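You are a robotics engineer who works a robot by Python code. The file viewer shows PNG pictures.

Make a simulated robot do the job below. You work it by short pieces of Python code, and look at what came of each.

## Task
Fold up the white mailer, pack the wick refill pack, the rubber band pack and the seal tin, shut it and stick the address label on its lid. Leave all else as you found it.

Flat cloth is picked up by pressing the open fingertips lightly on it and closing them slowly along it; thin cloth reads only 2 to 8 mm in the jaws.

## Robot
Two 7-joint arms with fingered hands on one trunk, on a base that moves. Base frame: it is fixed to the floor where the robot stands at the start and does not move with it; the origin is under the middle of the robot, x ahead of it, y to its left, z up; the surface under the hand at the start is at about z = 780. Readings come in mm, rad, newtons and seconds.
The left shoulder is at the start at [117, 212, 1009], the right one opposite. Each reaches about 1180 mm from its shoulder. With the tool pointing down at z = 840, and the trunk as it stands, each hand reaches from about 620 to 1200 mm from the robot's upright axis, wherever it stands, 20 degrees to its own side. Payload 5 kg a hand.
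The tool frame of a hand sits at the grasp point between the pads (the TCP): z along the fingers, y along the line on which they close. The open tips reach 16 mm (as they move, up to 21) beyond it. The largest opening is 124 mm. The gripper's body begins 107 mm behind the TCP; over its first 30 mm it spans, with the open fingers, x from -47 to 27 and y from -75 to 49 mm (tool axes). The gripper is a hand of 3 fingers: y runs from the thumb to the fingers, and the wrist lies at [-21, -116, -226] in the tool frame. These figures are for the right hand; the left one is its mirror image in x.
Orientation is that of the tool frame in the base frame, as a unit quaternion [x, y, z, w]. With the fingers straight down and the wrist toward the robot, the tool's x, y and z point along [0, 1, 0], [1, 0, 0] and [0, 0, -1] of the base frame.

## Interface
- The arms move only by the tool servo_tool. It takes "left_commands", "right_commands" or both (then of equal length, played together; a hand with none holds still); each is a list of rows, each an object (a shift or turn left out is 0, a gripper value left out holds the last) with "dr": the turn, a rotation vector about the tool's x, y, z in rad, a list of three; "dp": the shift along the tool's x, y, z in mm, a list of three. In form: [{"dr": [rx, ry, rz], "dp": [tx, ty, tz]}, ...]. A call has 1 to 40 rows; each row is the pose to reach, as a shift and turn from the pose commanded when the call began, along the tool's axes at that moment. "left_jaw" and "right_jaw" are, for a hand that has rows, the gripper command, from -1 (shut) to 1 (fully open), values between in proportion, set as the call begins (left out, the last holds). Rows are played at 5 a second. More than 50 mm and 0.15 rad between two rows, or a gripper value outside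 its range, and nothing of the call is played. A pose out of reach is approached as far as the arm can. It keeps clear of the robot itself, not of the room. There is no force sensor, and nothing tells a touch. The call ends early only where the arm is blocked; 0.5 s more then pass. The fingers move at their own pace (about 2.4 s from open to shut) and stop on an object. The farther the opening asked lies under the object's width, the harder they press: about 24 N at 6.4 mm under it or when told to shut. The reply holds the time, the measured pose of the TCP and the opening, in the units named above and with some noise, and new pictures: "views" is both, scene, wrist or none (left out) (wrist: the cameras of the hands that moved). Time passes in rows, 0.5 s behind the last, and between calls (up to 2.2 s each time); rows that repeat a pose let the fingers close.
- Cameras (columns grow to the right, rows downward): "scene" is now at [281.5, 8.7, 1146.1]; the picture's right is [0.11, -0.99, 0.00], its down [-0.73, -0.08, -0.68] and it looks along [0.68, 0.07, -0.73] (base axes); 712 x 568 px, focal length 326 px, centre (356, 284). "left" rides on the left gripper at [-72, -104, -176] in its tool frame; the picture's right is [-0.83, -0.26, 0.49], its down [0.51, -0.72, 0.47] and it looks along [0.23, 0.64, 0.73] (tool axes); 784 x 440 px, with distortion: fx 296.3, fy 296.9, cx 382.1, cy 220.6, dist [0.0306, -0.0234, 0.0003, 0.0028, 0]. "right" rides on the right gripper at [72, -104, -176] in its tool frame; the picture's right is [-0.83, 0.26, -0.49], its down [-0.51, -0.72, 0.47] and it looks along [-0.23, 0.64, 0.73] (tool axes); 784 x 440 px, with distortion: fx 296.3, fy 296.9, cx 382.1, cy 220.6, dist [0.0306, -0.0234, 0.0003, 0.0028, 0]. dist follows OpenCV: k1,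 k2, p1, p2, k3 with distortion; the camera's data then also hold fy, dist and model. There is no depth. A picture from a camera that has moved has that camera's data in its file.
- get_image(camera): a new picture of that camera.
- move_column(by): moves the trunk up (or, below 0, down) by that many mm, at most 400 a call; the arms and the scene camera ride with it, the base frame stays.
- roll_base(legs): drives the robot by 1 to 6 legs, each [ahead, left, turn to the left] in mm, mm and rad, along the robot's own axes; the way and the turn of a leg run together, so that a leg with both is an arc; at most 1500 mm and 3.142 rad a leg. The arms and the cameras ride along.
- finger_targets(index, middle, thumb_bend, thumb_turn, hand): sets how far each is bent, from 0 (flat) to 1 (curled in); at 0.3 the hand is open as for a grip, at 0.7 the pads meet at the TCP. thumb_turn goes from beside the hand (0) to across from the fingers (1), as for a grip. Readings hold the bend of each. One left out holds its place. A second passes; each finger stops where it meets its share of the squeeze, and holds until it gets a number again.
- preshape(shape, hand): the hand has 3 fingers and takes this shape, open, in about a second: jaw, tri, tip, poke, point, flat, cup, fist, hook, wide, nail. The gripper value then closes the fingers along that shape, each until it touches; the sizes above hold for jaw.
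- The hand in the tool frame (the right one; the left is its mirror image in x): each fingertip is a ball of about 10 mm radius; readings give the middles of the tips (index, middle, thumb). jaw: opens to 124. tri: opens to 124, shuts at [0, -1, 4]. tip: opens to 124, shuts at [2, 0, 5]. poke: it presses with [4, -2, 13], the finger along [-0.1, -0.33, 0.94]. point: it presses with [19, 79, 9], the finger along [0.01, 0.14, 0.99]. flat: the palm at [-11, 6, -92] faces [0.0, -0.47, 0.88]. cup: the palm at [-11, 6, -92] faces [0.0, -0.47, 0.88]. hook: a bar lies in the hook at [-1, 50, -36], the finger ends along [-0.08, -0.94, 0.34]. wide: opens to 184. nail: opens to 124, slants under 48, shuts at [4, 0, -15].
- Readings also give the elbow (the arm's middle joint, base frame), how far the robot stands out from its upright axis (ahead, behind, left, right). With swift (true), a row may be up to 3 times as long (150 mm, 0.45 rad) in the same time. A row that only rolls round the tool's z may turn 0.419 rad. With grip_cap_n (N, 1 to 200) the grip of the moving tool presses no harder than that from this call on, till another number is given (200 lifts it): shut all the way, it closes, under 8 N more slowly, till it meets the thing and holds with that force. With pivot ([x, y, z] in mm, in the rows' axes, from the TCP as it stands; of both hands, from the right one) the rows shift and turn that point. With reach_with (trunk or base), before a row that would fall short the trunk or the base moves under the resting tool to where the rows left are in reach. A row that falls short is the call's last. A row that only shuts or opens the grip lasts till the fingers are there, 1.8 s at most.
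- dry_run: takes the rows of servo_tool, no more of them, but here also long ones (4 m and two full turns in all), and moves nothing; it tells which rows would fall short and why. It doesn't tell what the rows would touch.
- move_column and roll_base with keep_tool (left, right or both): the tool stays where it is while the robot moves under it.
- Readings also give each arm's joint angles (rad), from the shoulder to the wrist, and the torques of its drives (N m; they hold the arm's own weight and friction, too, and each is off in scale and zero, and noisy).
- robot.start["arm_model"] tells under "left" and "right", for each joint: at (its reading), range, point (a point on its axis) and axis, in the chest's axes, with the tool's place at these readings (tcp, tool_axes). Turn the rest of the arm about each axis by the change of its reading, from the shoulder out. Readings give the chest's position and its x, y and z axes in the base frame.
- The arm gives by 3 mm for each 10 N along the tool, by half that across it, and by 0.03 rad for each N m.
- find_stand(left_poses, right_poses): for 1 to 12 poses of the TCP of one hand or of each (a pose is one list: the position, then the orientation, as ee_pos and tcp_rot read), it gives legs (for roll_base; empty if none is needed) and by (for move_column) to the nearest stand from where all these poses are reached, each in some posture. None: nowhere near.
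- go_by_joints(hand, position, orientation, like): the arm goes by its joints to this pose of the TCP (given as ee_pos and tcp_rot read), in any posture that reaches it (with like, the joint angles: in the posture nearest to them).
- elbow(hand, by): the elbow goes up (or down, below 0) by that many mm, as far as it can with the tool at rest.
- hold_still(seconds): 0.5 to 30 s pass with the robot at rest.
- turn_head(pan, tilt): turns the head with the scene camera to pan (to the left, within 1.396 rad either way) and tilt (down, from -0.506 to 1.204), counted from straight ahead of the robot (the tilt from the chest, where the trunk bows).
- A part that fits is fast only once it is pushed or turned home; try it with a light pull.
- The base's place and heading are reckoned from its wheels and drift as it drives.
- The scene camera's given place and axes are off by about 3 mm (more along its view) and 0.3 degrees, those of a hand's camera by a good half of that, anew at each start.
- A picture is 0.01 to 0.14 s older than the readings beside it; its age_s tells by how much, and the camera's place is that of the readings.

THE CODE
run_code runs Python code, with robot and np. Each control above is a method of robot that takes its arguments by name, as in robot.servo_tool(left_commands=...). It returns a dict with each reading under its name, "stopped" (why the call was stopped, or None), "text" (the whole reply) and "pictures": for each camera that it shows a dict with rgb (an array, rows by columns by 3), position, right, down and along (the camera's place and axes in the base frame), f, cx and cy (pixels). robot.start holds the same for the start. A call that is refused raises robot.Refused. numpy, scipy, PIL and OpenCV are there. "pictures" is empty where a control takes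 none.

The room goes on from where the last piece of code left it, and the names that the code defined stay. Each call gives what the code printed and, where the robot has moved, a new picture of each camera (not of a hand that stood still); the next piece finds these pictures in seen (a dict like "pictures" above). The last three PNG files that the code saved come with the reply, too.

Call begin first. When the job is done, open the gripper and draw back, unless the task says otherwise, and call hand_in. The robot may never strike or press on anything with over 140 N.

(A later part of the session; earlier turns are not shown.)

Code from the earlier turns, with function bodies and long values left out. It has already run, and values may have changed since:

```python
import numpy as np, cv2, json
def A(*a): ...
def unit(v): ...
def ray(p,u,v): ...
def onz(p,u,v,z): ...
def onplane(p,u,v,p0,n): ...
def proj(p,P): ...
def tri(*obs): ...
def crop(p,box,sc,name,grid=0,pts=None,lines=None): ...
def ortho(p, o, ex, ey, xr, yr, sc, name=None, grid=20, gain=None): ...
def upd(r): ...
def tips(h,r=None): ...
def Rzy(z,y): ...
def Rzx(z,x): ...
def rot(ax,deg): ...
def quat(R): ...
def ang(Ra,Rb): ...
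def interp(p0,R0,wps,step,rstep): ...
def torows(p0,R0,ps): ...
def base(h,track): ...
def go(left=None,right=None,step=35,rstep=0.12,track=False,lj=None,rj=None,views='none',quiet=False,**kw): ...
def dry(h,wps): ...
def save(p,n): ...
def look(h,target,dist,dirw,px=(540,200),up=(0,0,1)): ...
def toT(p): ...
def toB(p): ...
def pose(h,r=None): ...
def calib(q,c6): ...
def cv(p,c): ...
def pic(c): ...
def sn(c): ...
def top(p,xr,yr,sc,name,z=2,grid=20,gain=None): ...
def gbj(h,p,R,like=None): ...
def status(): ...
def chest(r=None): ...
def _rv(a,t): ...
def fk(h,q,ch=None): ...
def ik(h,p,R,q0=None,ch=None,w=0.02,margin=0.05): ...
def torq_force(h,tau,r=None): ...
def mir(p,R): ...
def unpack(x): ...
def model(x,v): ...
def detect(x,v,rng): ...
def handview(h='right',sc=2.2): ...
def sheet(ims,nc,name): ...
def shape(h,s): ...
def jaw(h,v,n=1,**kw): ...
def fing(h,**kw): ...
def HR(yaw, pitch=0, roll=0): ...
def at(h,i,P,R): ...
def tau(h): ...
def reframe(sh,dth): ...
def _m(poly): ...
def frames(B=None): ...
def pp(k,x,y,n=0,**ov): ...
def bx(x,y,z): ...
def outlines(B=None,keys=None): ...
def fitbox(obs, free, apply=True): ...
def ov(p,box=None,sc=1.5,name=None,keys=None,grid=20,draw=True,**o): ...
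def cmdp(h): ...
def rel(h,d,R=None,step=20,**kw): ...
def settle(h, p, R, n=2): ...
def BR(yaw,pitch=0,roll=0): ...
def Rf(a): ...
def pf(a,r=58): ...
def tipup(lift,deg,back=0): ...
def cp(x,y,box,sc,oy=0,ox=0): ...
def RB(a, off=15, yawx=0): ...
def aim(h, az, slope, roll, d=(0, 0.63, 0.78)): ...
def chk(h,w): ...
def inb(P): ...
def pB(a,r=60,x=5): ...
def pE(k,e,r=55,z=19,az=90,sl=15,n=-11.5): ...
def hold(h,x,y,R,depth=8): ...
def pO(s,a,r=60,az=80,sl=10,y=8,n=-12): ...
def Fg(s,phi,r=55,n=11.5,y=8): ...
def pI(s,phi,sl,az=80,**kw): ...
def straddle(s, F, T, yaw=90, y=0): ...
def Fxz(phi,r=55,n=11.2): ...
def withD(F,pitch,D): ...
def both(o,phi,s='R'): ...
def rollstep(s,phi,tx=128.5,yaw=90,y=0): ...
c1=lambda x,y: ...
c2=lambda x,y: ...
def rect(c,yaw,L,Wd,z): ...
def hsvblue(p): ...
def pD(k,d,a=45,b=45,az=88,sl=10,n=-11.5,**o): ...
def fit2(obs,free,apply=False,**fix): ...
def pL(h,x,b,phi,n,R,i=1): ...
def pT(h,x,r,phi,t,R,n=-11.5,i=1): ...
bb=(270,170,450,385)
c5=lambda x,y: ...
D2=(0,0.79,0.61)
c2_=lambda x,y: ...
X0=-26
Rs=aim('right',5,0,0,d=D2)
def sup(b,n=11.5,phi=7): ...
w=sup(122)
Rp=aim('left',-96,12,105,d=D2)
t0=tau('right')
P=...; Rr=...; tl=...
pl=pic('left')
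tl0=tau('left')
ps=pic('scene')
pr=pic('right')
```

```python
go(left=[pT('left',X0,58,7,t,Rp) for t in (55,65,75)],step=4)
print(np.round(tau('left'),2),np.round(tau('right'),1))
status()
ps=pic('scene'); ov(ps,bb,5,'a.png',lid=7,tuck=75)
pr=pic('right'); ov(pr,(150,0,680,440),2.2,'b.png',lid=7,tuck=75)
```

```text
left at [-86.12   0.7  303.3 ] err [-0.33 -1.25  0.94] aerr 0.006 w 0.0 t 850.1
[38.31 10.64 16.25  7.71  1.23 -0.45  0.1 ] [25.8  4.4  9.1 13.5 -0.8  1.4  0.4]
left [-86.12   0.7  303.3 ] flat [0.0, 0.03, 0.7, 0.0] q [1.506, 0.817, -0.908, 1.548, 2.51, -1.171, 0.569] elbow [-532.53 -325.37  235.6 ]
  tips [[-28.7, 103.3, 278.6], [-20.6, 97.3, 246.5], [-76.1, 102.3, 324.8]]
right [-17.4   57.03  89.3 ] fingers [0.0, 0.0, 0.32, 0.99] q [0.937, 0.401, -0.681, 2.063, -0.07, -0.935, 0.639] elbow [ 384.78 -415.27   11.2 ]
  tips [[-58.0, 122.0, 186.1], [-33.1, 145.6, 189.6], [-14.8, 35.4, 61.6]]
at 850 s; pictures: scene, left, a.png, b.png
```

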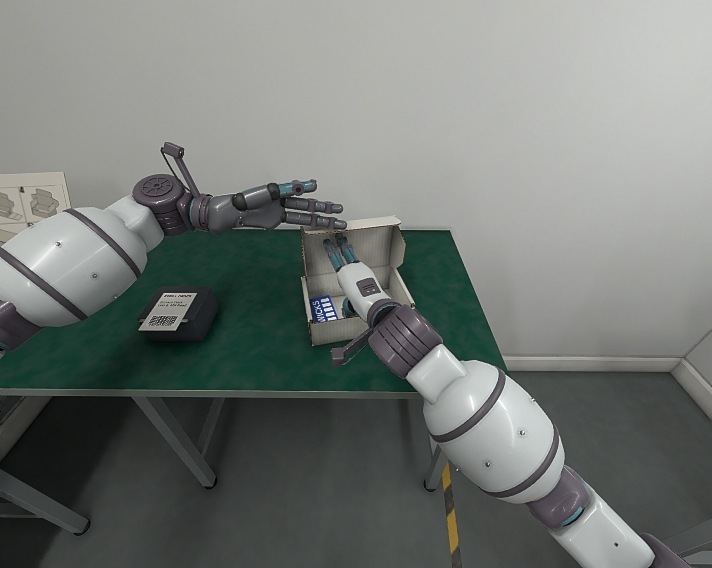

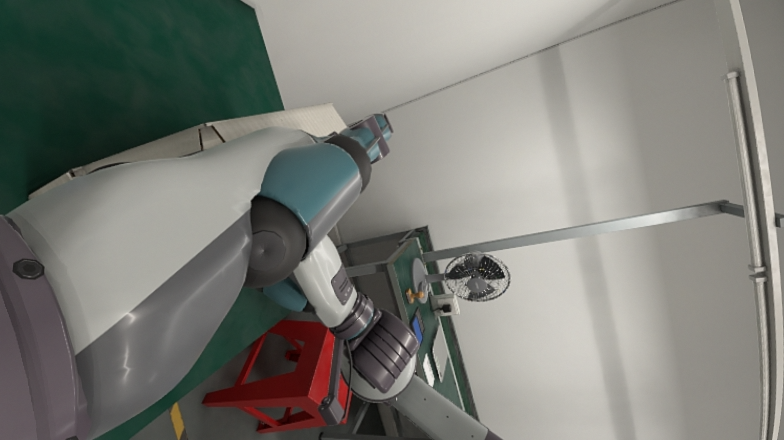

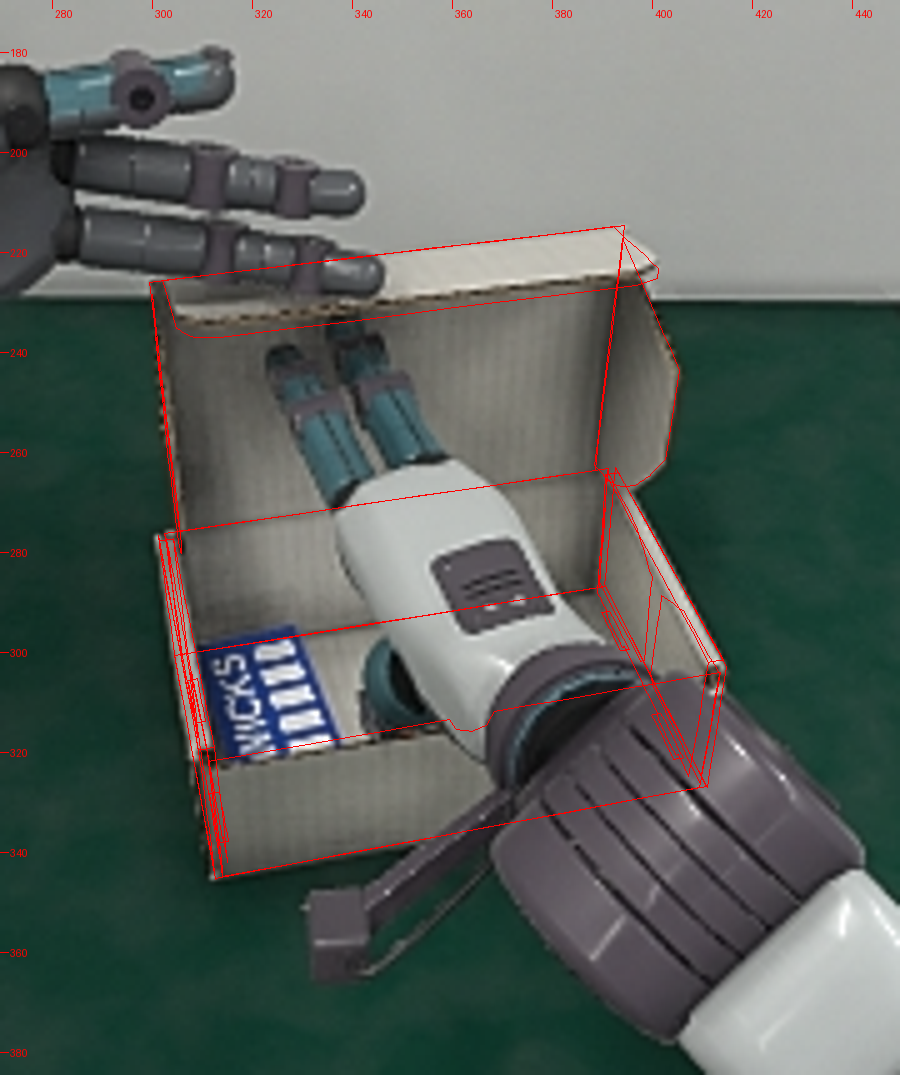

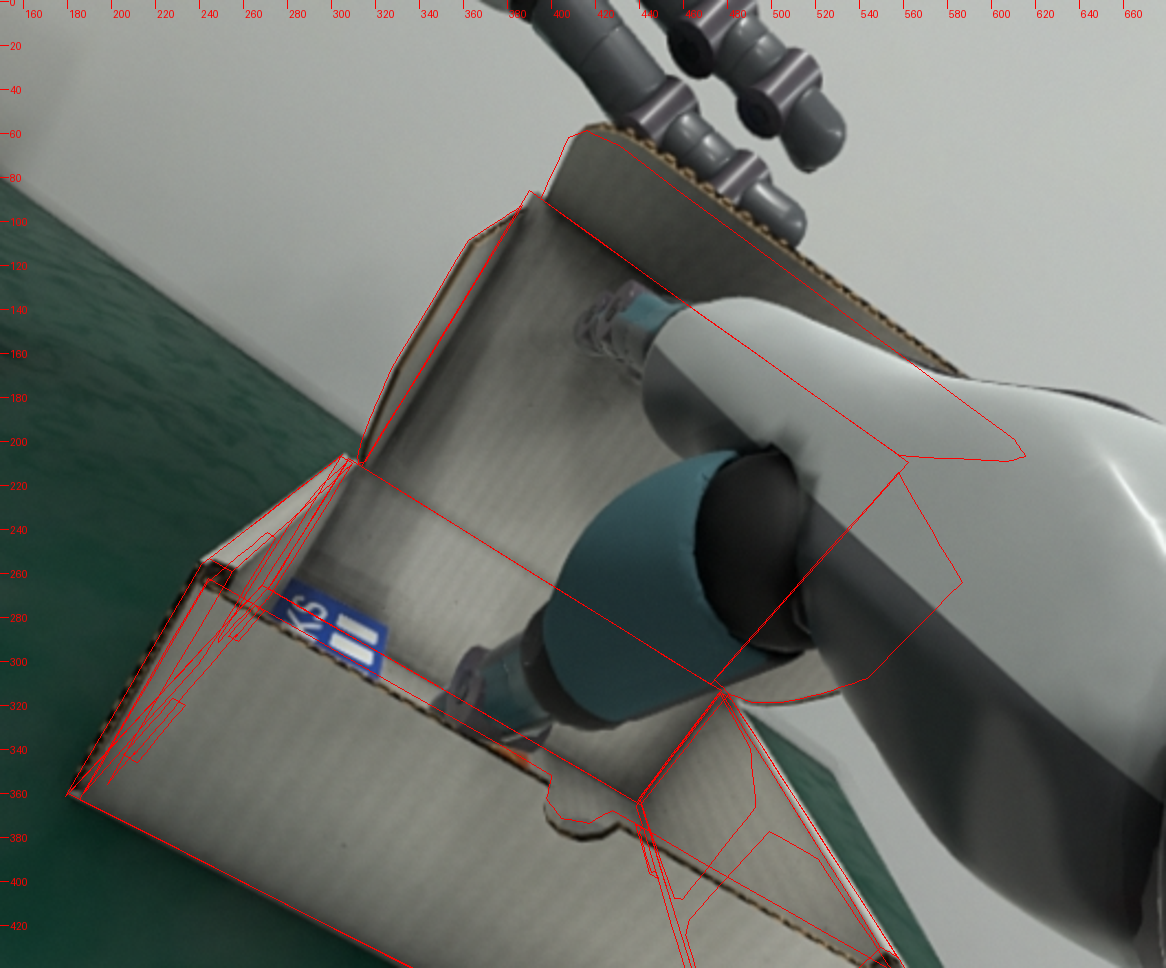

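```python
go(left=[pT('left',X0,r_,6,t,Rp) for t,r_ in ((82,55),(92,52),(102,52))],step=4)
r=robot.hold_still(seconds=1); upd(r)
print(np.round(tau('left'),2),np.round(tau('right'),1))
ps=pic('scene'); ov(ps,bb,5,'a.png',lid=7,tuck=98)
go(left=[pT('left',X0,52,6,t,Rp) for t in (85,65,50)]+[pT('left',X0-10,45,6,50,Rp,n=-35)],step=8)
ps2=pic('scene'); ov(ps2,bb,5,'b.png',lid=6,tuck=64)
pr=pic('right'); ov(pr,(150,0,680,440),2.2,'c.png',lid=6,tuck=64)
```

```text
left at [-87.58   7.11 278.7 ] err [ 0.25 -2.67  2.57] aerr 0.016 w 0.0 t 852.4
[33.05 12.28 12.83  6.42 -0.17 -0.8   0.57] [25.8  2.   8.8 14.8 -0.6  1.9  0.5]
left at [-105.08   35.14  333.5 ] err [-1.04  0.88 -2.63] aerr 0.038 w 0.0 t 856.4
at 856 s; pictures: scene, right, left, a.png, b.png, c.png
```

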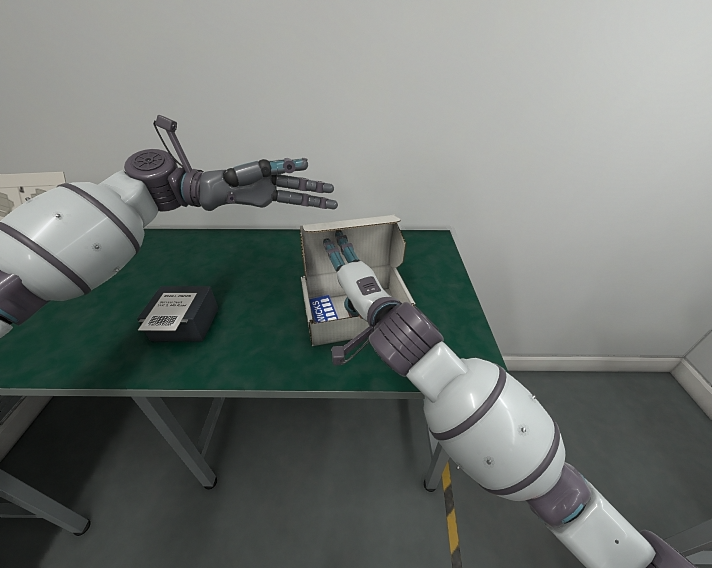

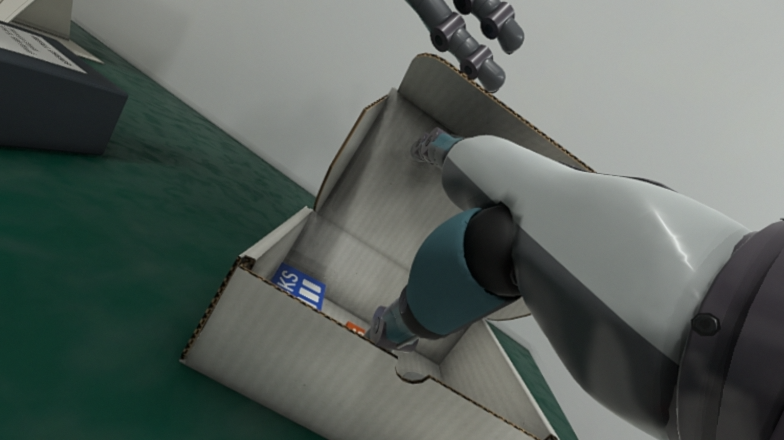

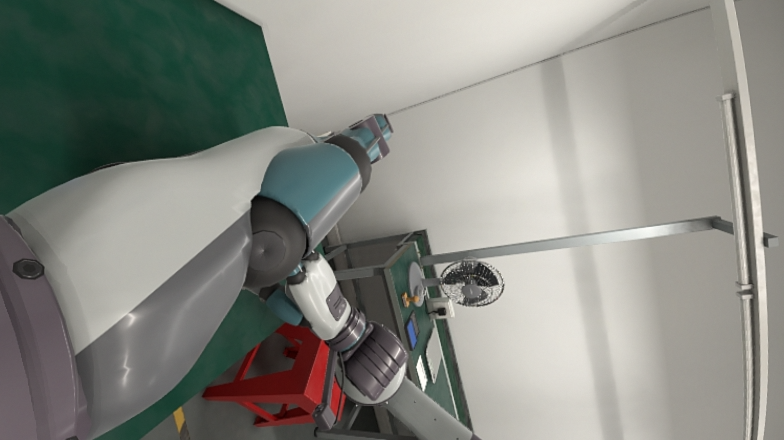

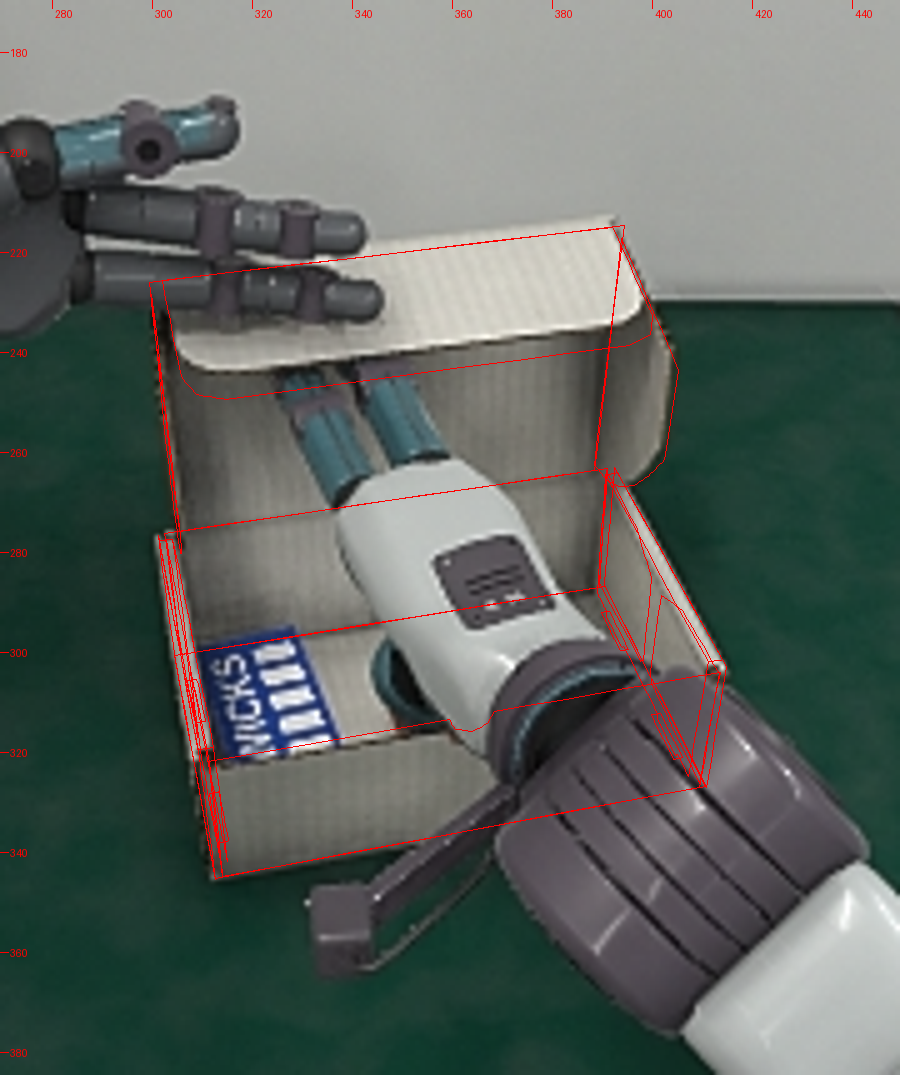

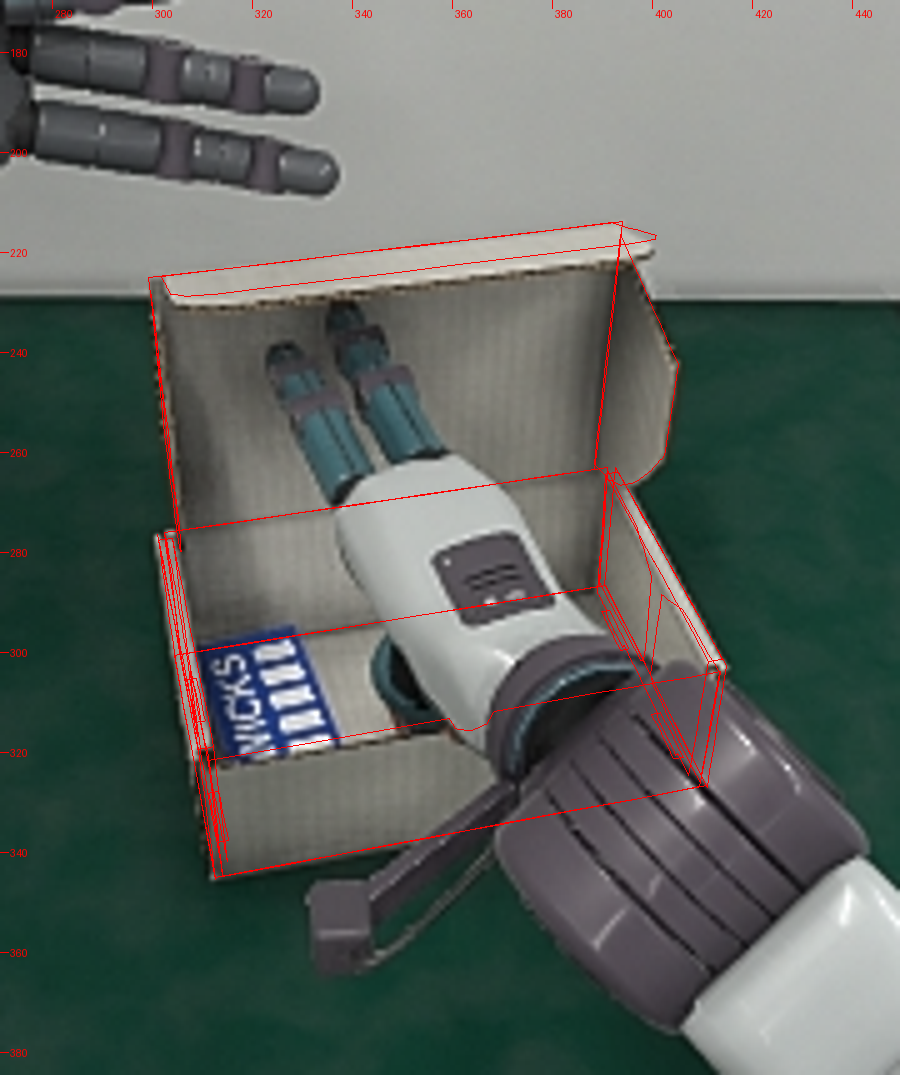

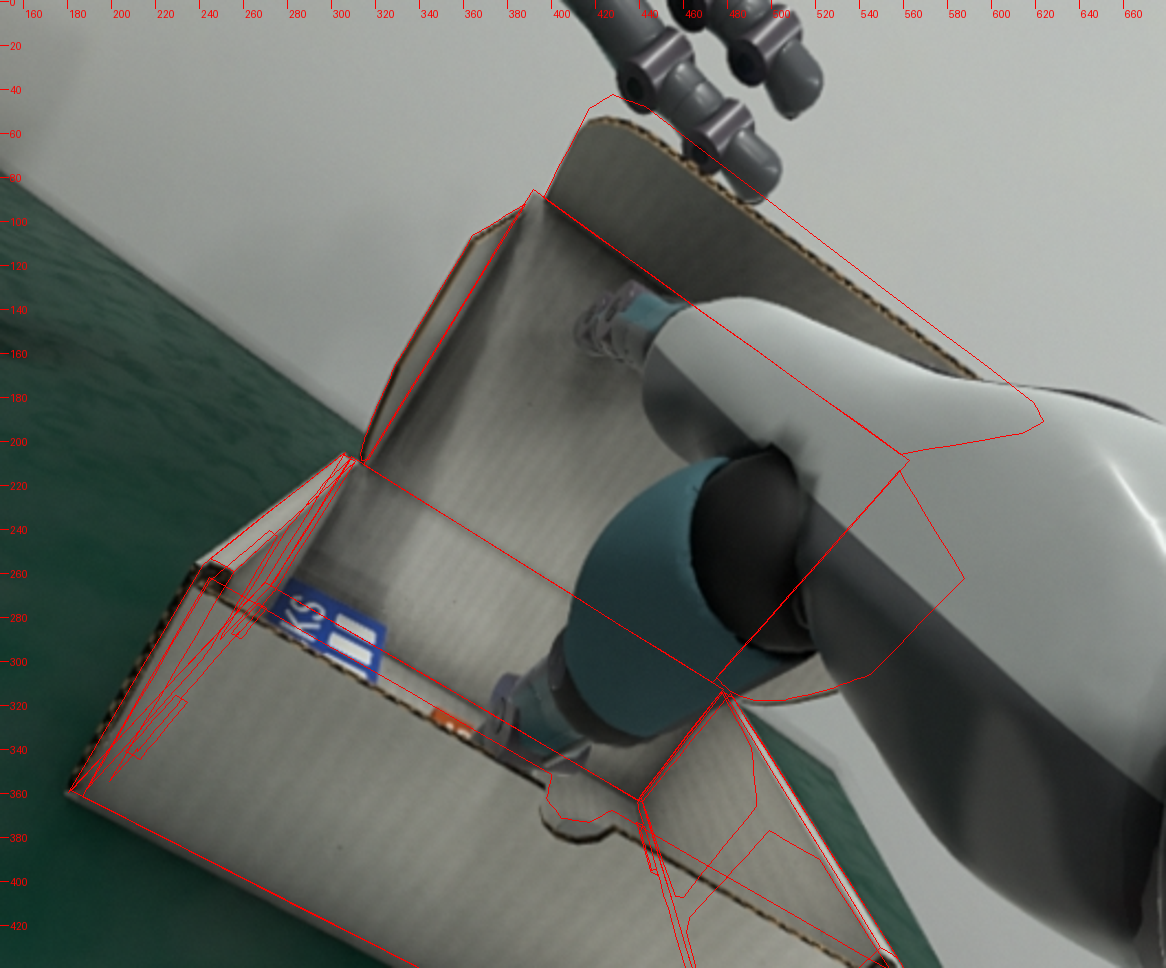

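```python
Y=bx(0,1,0)-bx(0,0,0); X=bx(1,0,0)-bx(0,0,0); Z=A(0,0,1)
p,Rr=cmdp('right') if isinstance(cmdp('right'),tuple) else (cmdp('right'),Rs)
go(right=[(p-8*Y+8*Z,Rs),(p-35*Y+28*Z,Rs),(p-85*Y+45*Z,Rs)],step=8)
go(right=[(A(150,-40,190),BR(45,15))],left=[pT('left',-5,8,6,72,Rp,n=-45)],step=25,rj=0.2)
r=robot.hold_still(seconds=1); upd(r)
status()
ps=pic('scene'); ov(ps,bb,5,'a.png',lid=6,tuck=70)
pr=pic('right'); ov(pr,(100,0,560,340),2.6,'b.png',lid=6,tuck=70)
```

```text
right at [  3.69 -23.98 135.4 ] err [-0.71  0.9   0.5 ] aerr 0.002 w 152.0 t 859.8
left at [-79.39  62.69 329.  ] err [ 0.9  -0.6   2.23] aerr 0.003 w 0.0 t 861.9
right at [150.45 -42.87 191.1 ] err [ 0.45 -2.87  1.1 ] aerr 0.005 w 109.9 t 861.9
left [-79.24  62.85 329.  ] flat [0.0, 0.0, 0.7, 0.0] q [1.611, 0.703, -0.923, 1.342, 2.496, -1.257, 0.567] elbow [-493.74 -279.55  253.1 ]
  tips [[-22.1, 165.8, 305.0], [-15.2, 166.2, 271.2], [-69.6, 164.4, 351.1]]
right [150.37 -42.68 190.8 ] wide [0.35, 0.34, 0.34, 0.98] q [1.285, 0.967, -0.637, 2.07, 1.504, -1.07, -0.183] elbow [ 601.51 -398.18  223.2 ]
  tips [[90.5, -16.7, 203.5], [102.7, 3.6, 201.7], [204.4, -74.8, 171.0]]
at 863 s; pictures: scene, right, left, a.png, b.png
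```

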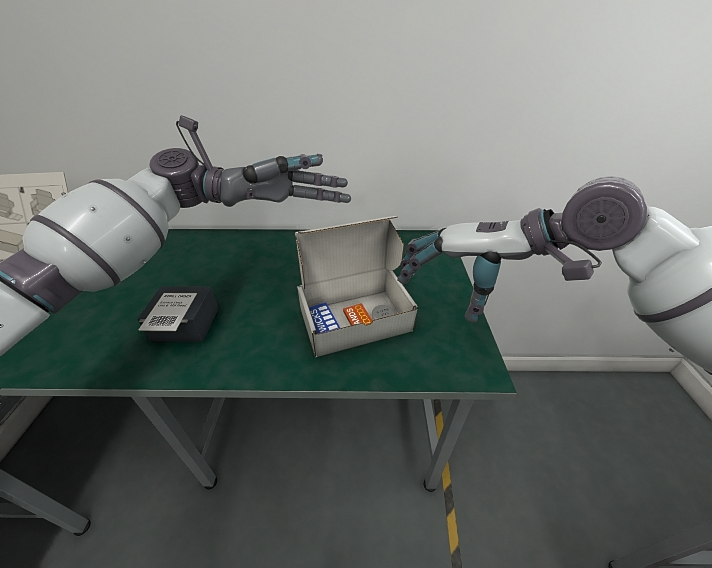

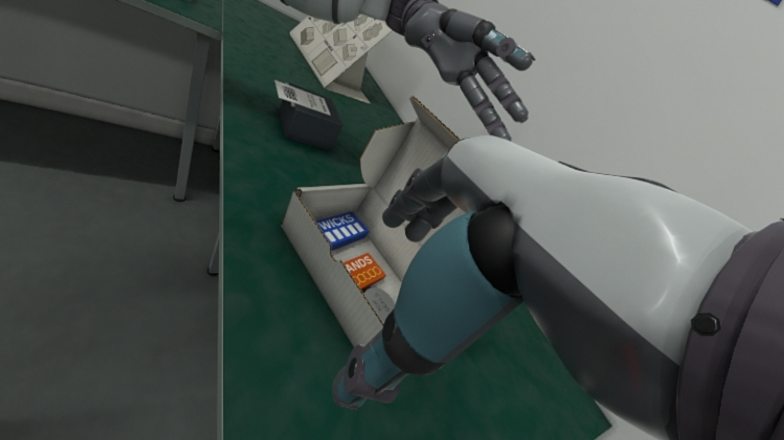

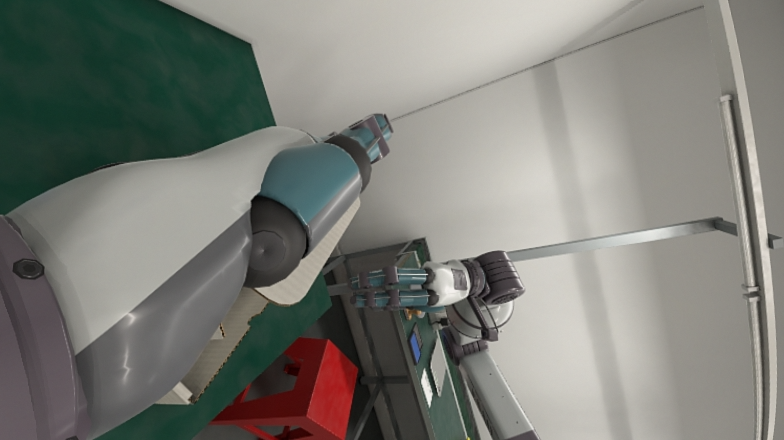

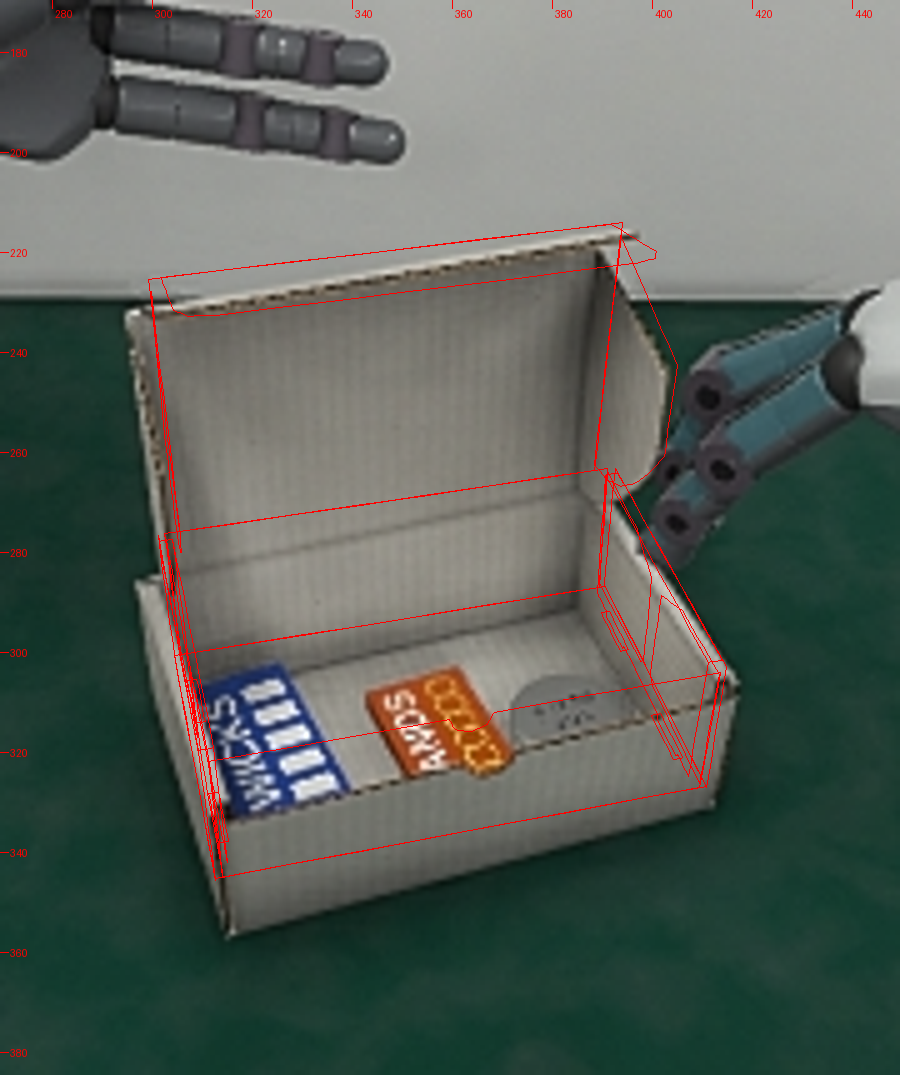

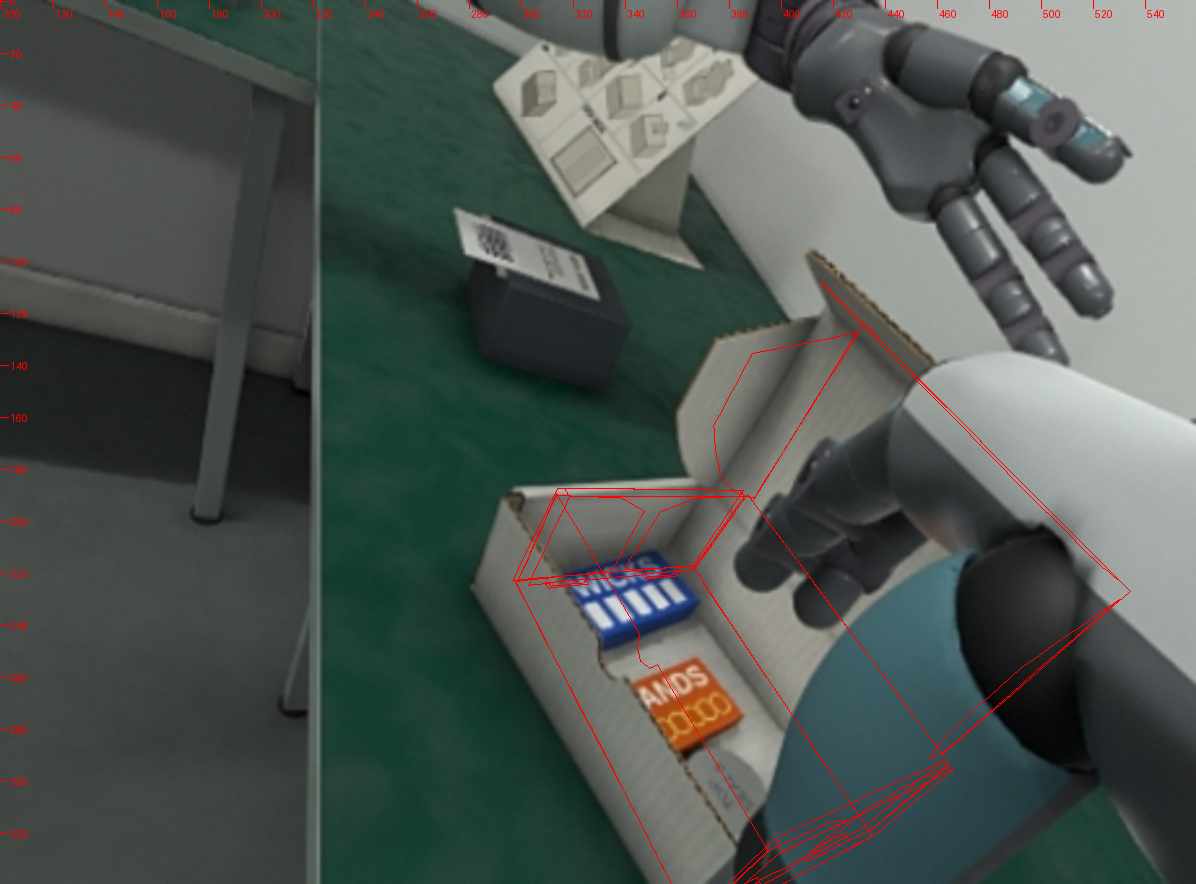

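```python
b2=(100,0,560,340); c2_=lambda x,y: cp(x,y,b2,2.6)
obs=[(ps,'F',-113,-75,-1.5,*c5(234,937)),(ps,'F',113,-75,-1.5,*c5(712,808)),(ps,'F',-113,-152.5,0,*c5(224,821)),(ps,'F',113,-152.5,0,*c5(733,693)),
     (ps,'lid',-106,297.5,0,*c5(130,314)),(ps,'lid',106,152.5,0,*c5(583,490)),
     (ps,'dR',174,267,0,*c5(668,372)),(ps,'tuck',-80,370.5,0,*c5(190,312)),(ps,'tuck',80,370.5,0,*c5(622,238)),
     (pr,'F',-113,-75,-1.5,*c2_(473,590)),(pr,'F',-113,-152.5,0,*c2_(508,497)),(pr,'dL',-174,267,0,*c2_(717,339)),(pr,'dL',-174,216,0,*c2_(676,414)),(pr,'tuck',-85,370.5,0,*c2_(812,254)),(pr,'lid',-106,297.5,0,*c2_(820,313))]
o=fit2(obs,['x','y','th','lid','tuck','dR','dL','F'],y=75,th=19,lid=5,tuck=65,apply=True)
ov(ps,bb,5,'a.png'); ov(pr,b2,2.6,'b.png')
```

```text
{'x': 6.0, 'y': 78.1, 'th': 19.2, 'lid': 4.5, 'tuck': 60.5, 'dR': 86.2, 'dL': 87.1, 'F': 86.2} res [ 0.2 -1.1 -0.4 -0.1 -0.4 -0.7  0.  -0.  -0.4 -0.3 -0.8 -0.4  0.1  0.6  5.6 -0.5 -1.7  1.2 -1.2 -0.3 -0.6 -0.9 -0.4  0.1  0.2  0.2  0.4 -0.8  2.4
 -3.5]
at 863 s; pictures: a.png, b.png
```

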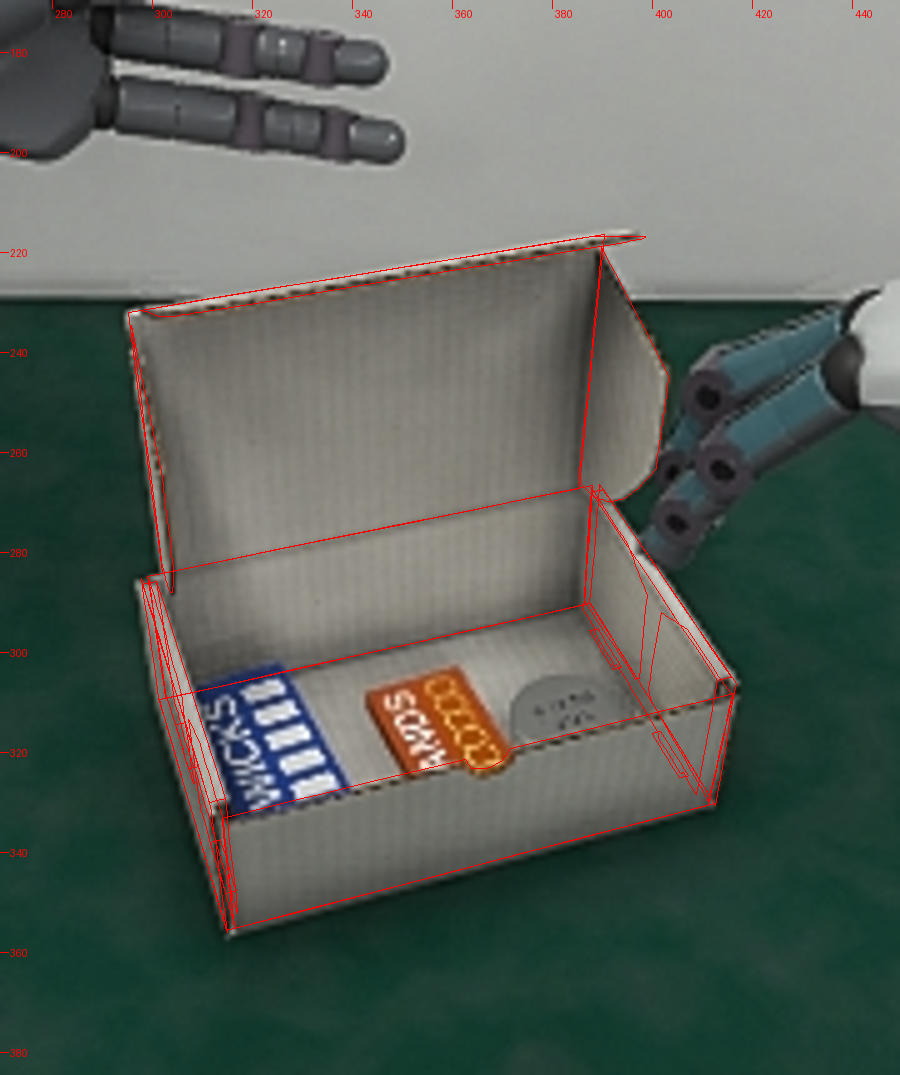

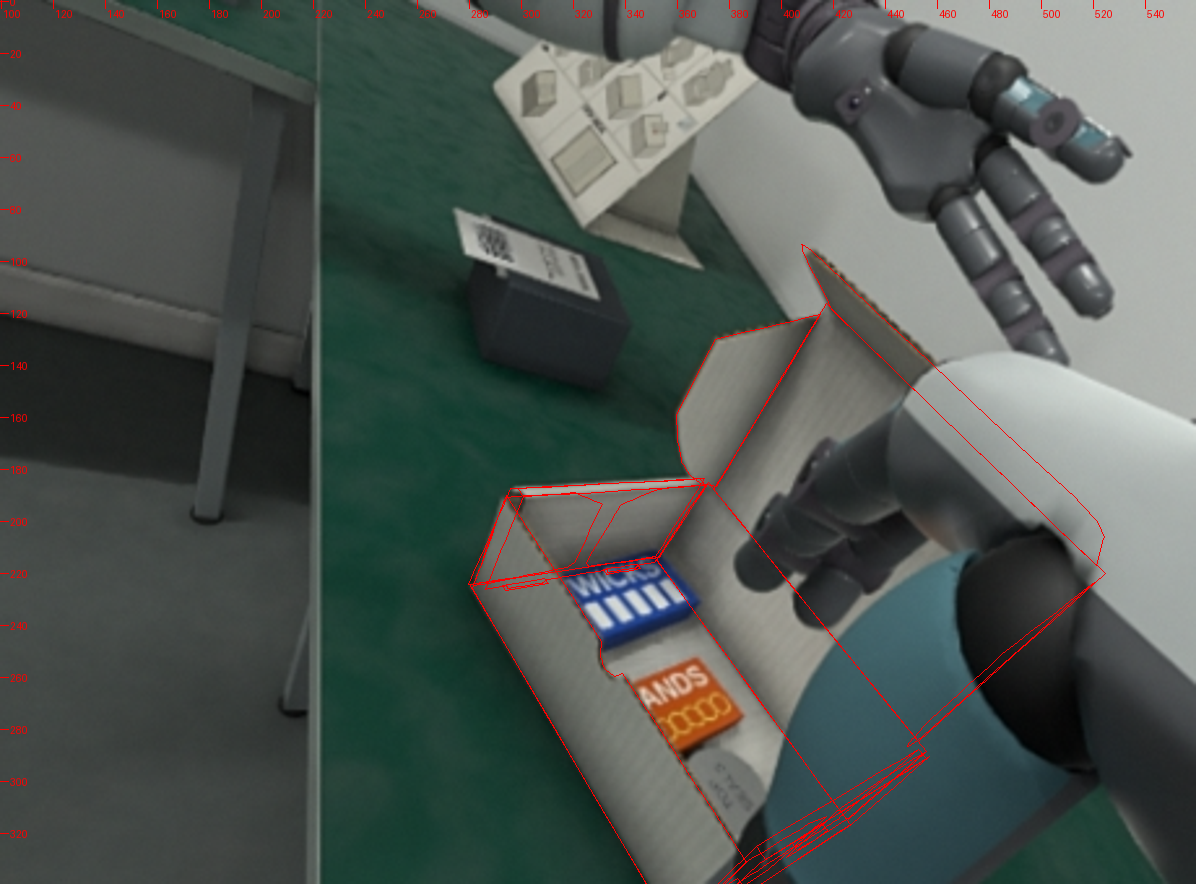

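```python
Y=bx(0,1,0)-bx(0,0,0); X=bx(1,0,0)-bx(0,0,0)
def btop(p,z,name,xr=(-135,135),yr=(-100,100),sc=3.5):
    o=bx(0,0,0).copy(); o[2]=z
    return ortho(p,o,X,Y,xr,yr,sc,name,grid=20)
shape('right','jaw')
go(right=[(A(120,-10,190),BR(60,0))],rj=-0.5,step=20)
r=robot.hold_still(seconds=0.6); upd(r)
pr=pic('right'); ps=pic('scene')
btop(pr,21.5,'a.png'); btop(ps,21.5,'b.png')
```

```text
right at [119.24  -7.88 189.5 ] err [-0.76  2.12 -0.5 ] aerr 0.009 w 62.0 t 865.0
at 866 s; pictures: scene, right, a.png, b.png
```

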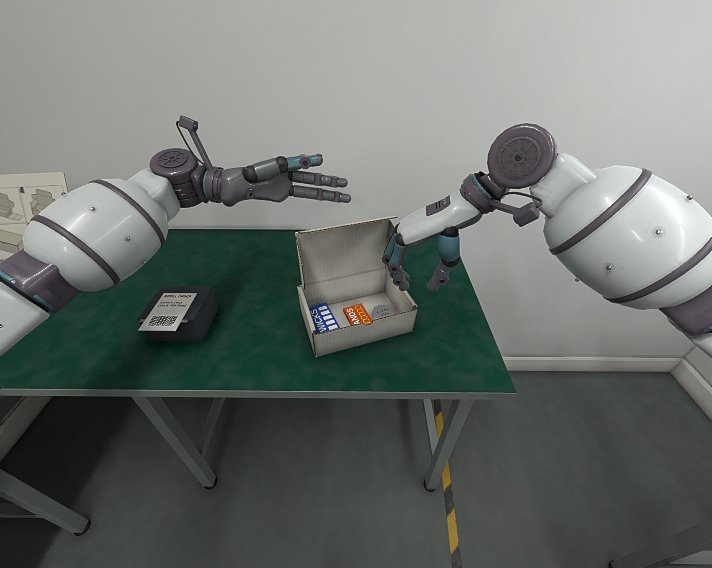

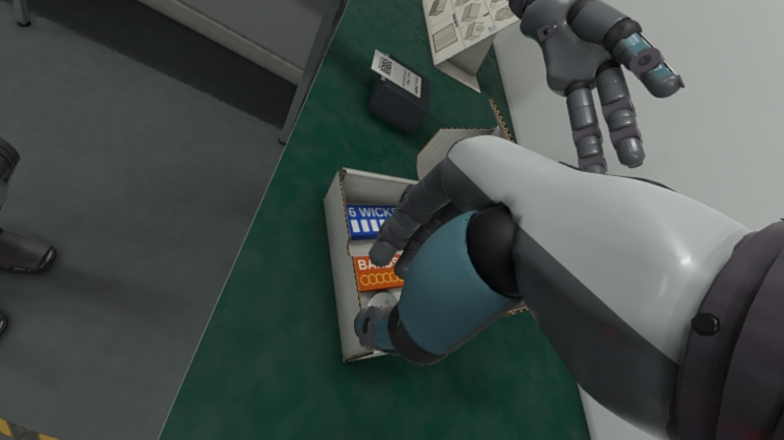

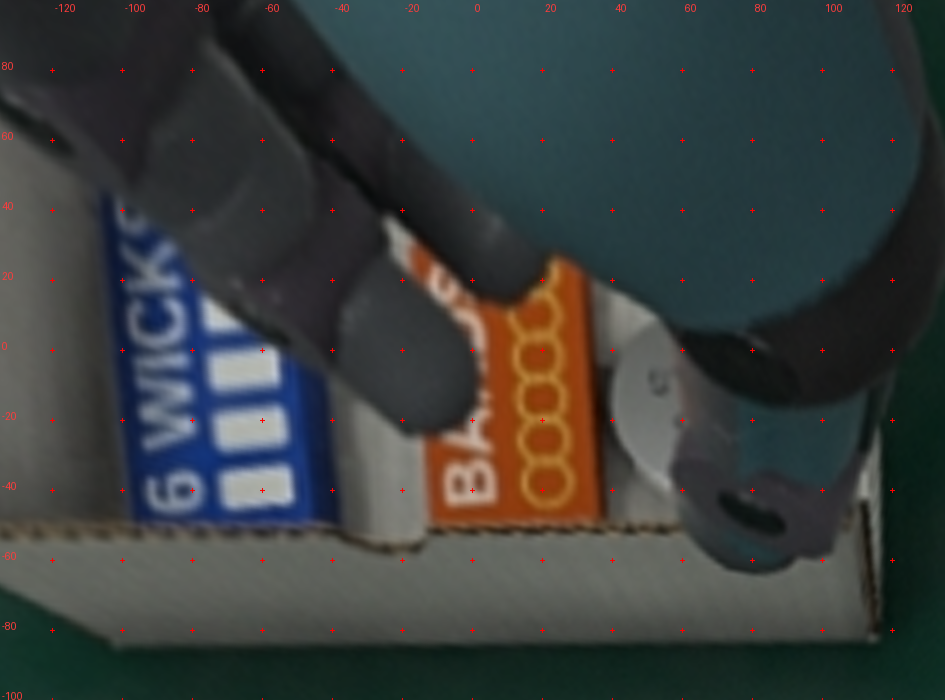

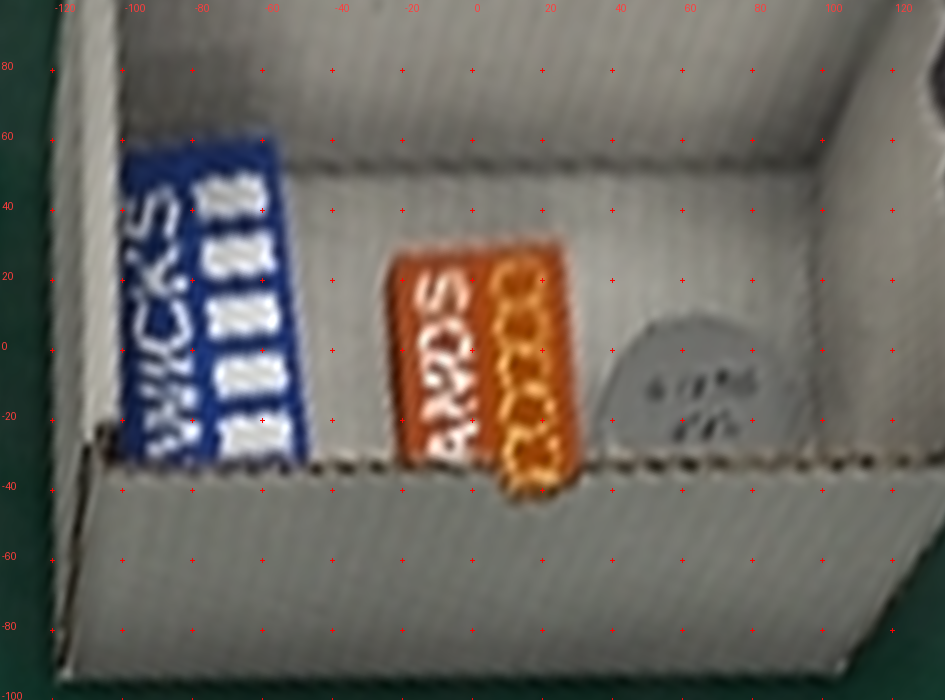

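```python
Rp=aim('left',-92,14,100,d=D2)
def pC(lam,x=0,up=0):
    if lam<29:
        r_=8*(29-lam)/24.5
        P=pp('tuck',x,297.5+r_,-11.5-up,lid=lam,tuck=62)
    else:
        P=pp('lid',x,297.5,0,lid=lam)+A(0,0,11.5+up)
    return at('left',1,P,Rp)
go(right=[(bx(250,-60,170),BR(65,0))],left=[pC(4.5,up=14)],step=20)
go(left=[pC(l) for l in (4.5,10,16,22)],step=4)
ps0=pic('scene'); ov(ps0,bb,5,'a.png',lid=22,tuck=62)
go(left=[pC(l) for l in (26,31)],step=4)
ps=pic('scene'); ov(ps,bb,5,'b.png',lid=31,tuck=62)
pr=pic('right'); ov(pr,(200,20,520,300),3.5,'c.png',lid=31,tuck=62)
print(np.round(tips('left')[1],1), pp('lid',0,297.5,0,lid=31))
```

```text
left at [-26.3   35.46 319.6 ] err [ 0.18  0.28 -1.64] aerr 0.010 w 0.0 t 868.3
right at [259.89 107.02 167.4 ] err [-1.93  3.37 -2.6 ] aerr 0.010 w 29.2 t 868.3
left at [-10.88 -10.48 299.1 ] err [-0.08 -0.63  1.22] aerr 0.011 w 0.0 t 871.9
left at [ -3.23 -29.07 287.7 ] err [ 0.98 -0.29 -0.54] aerr 0.009 w 0.0 t 873.8
[  6.2  83.8 217.8] [  3.56  85.1  205.27]
at 874 s; pictures: scene, right, left, a.png, b.png, c.png
```

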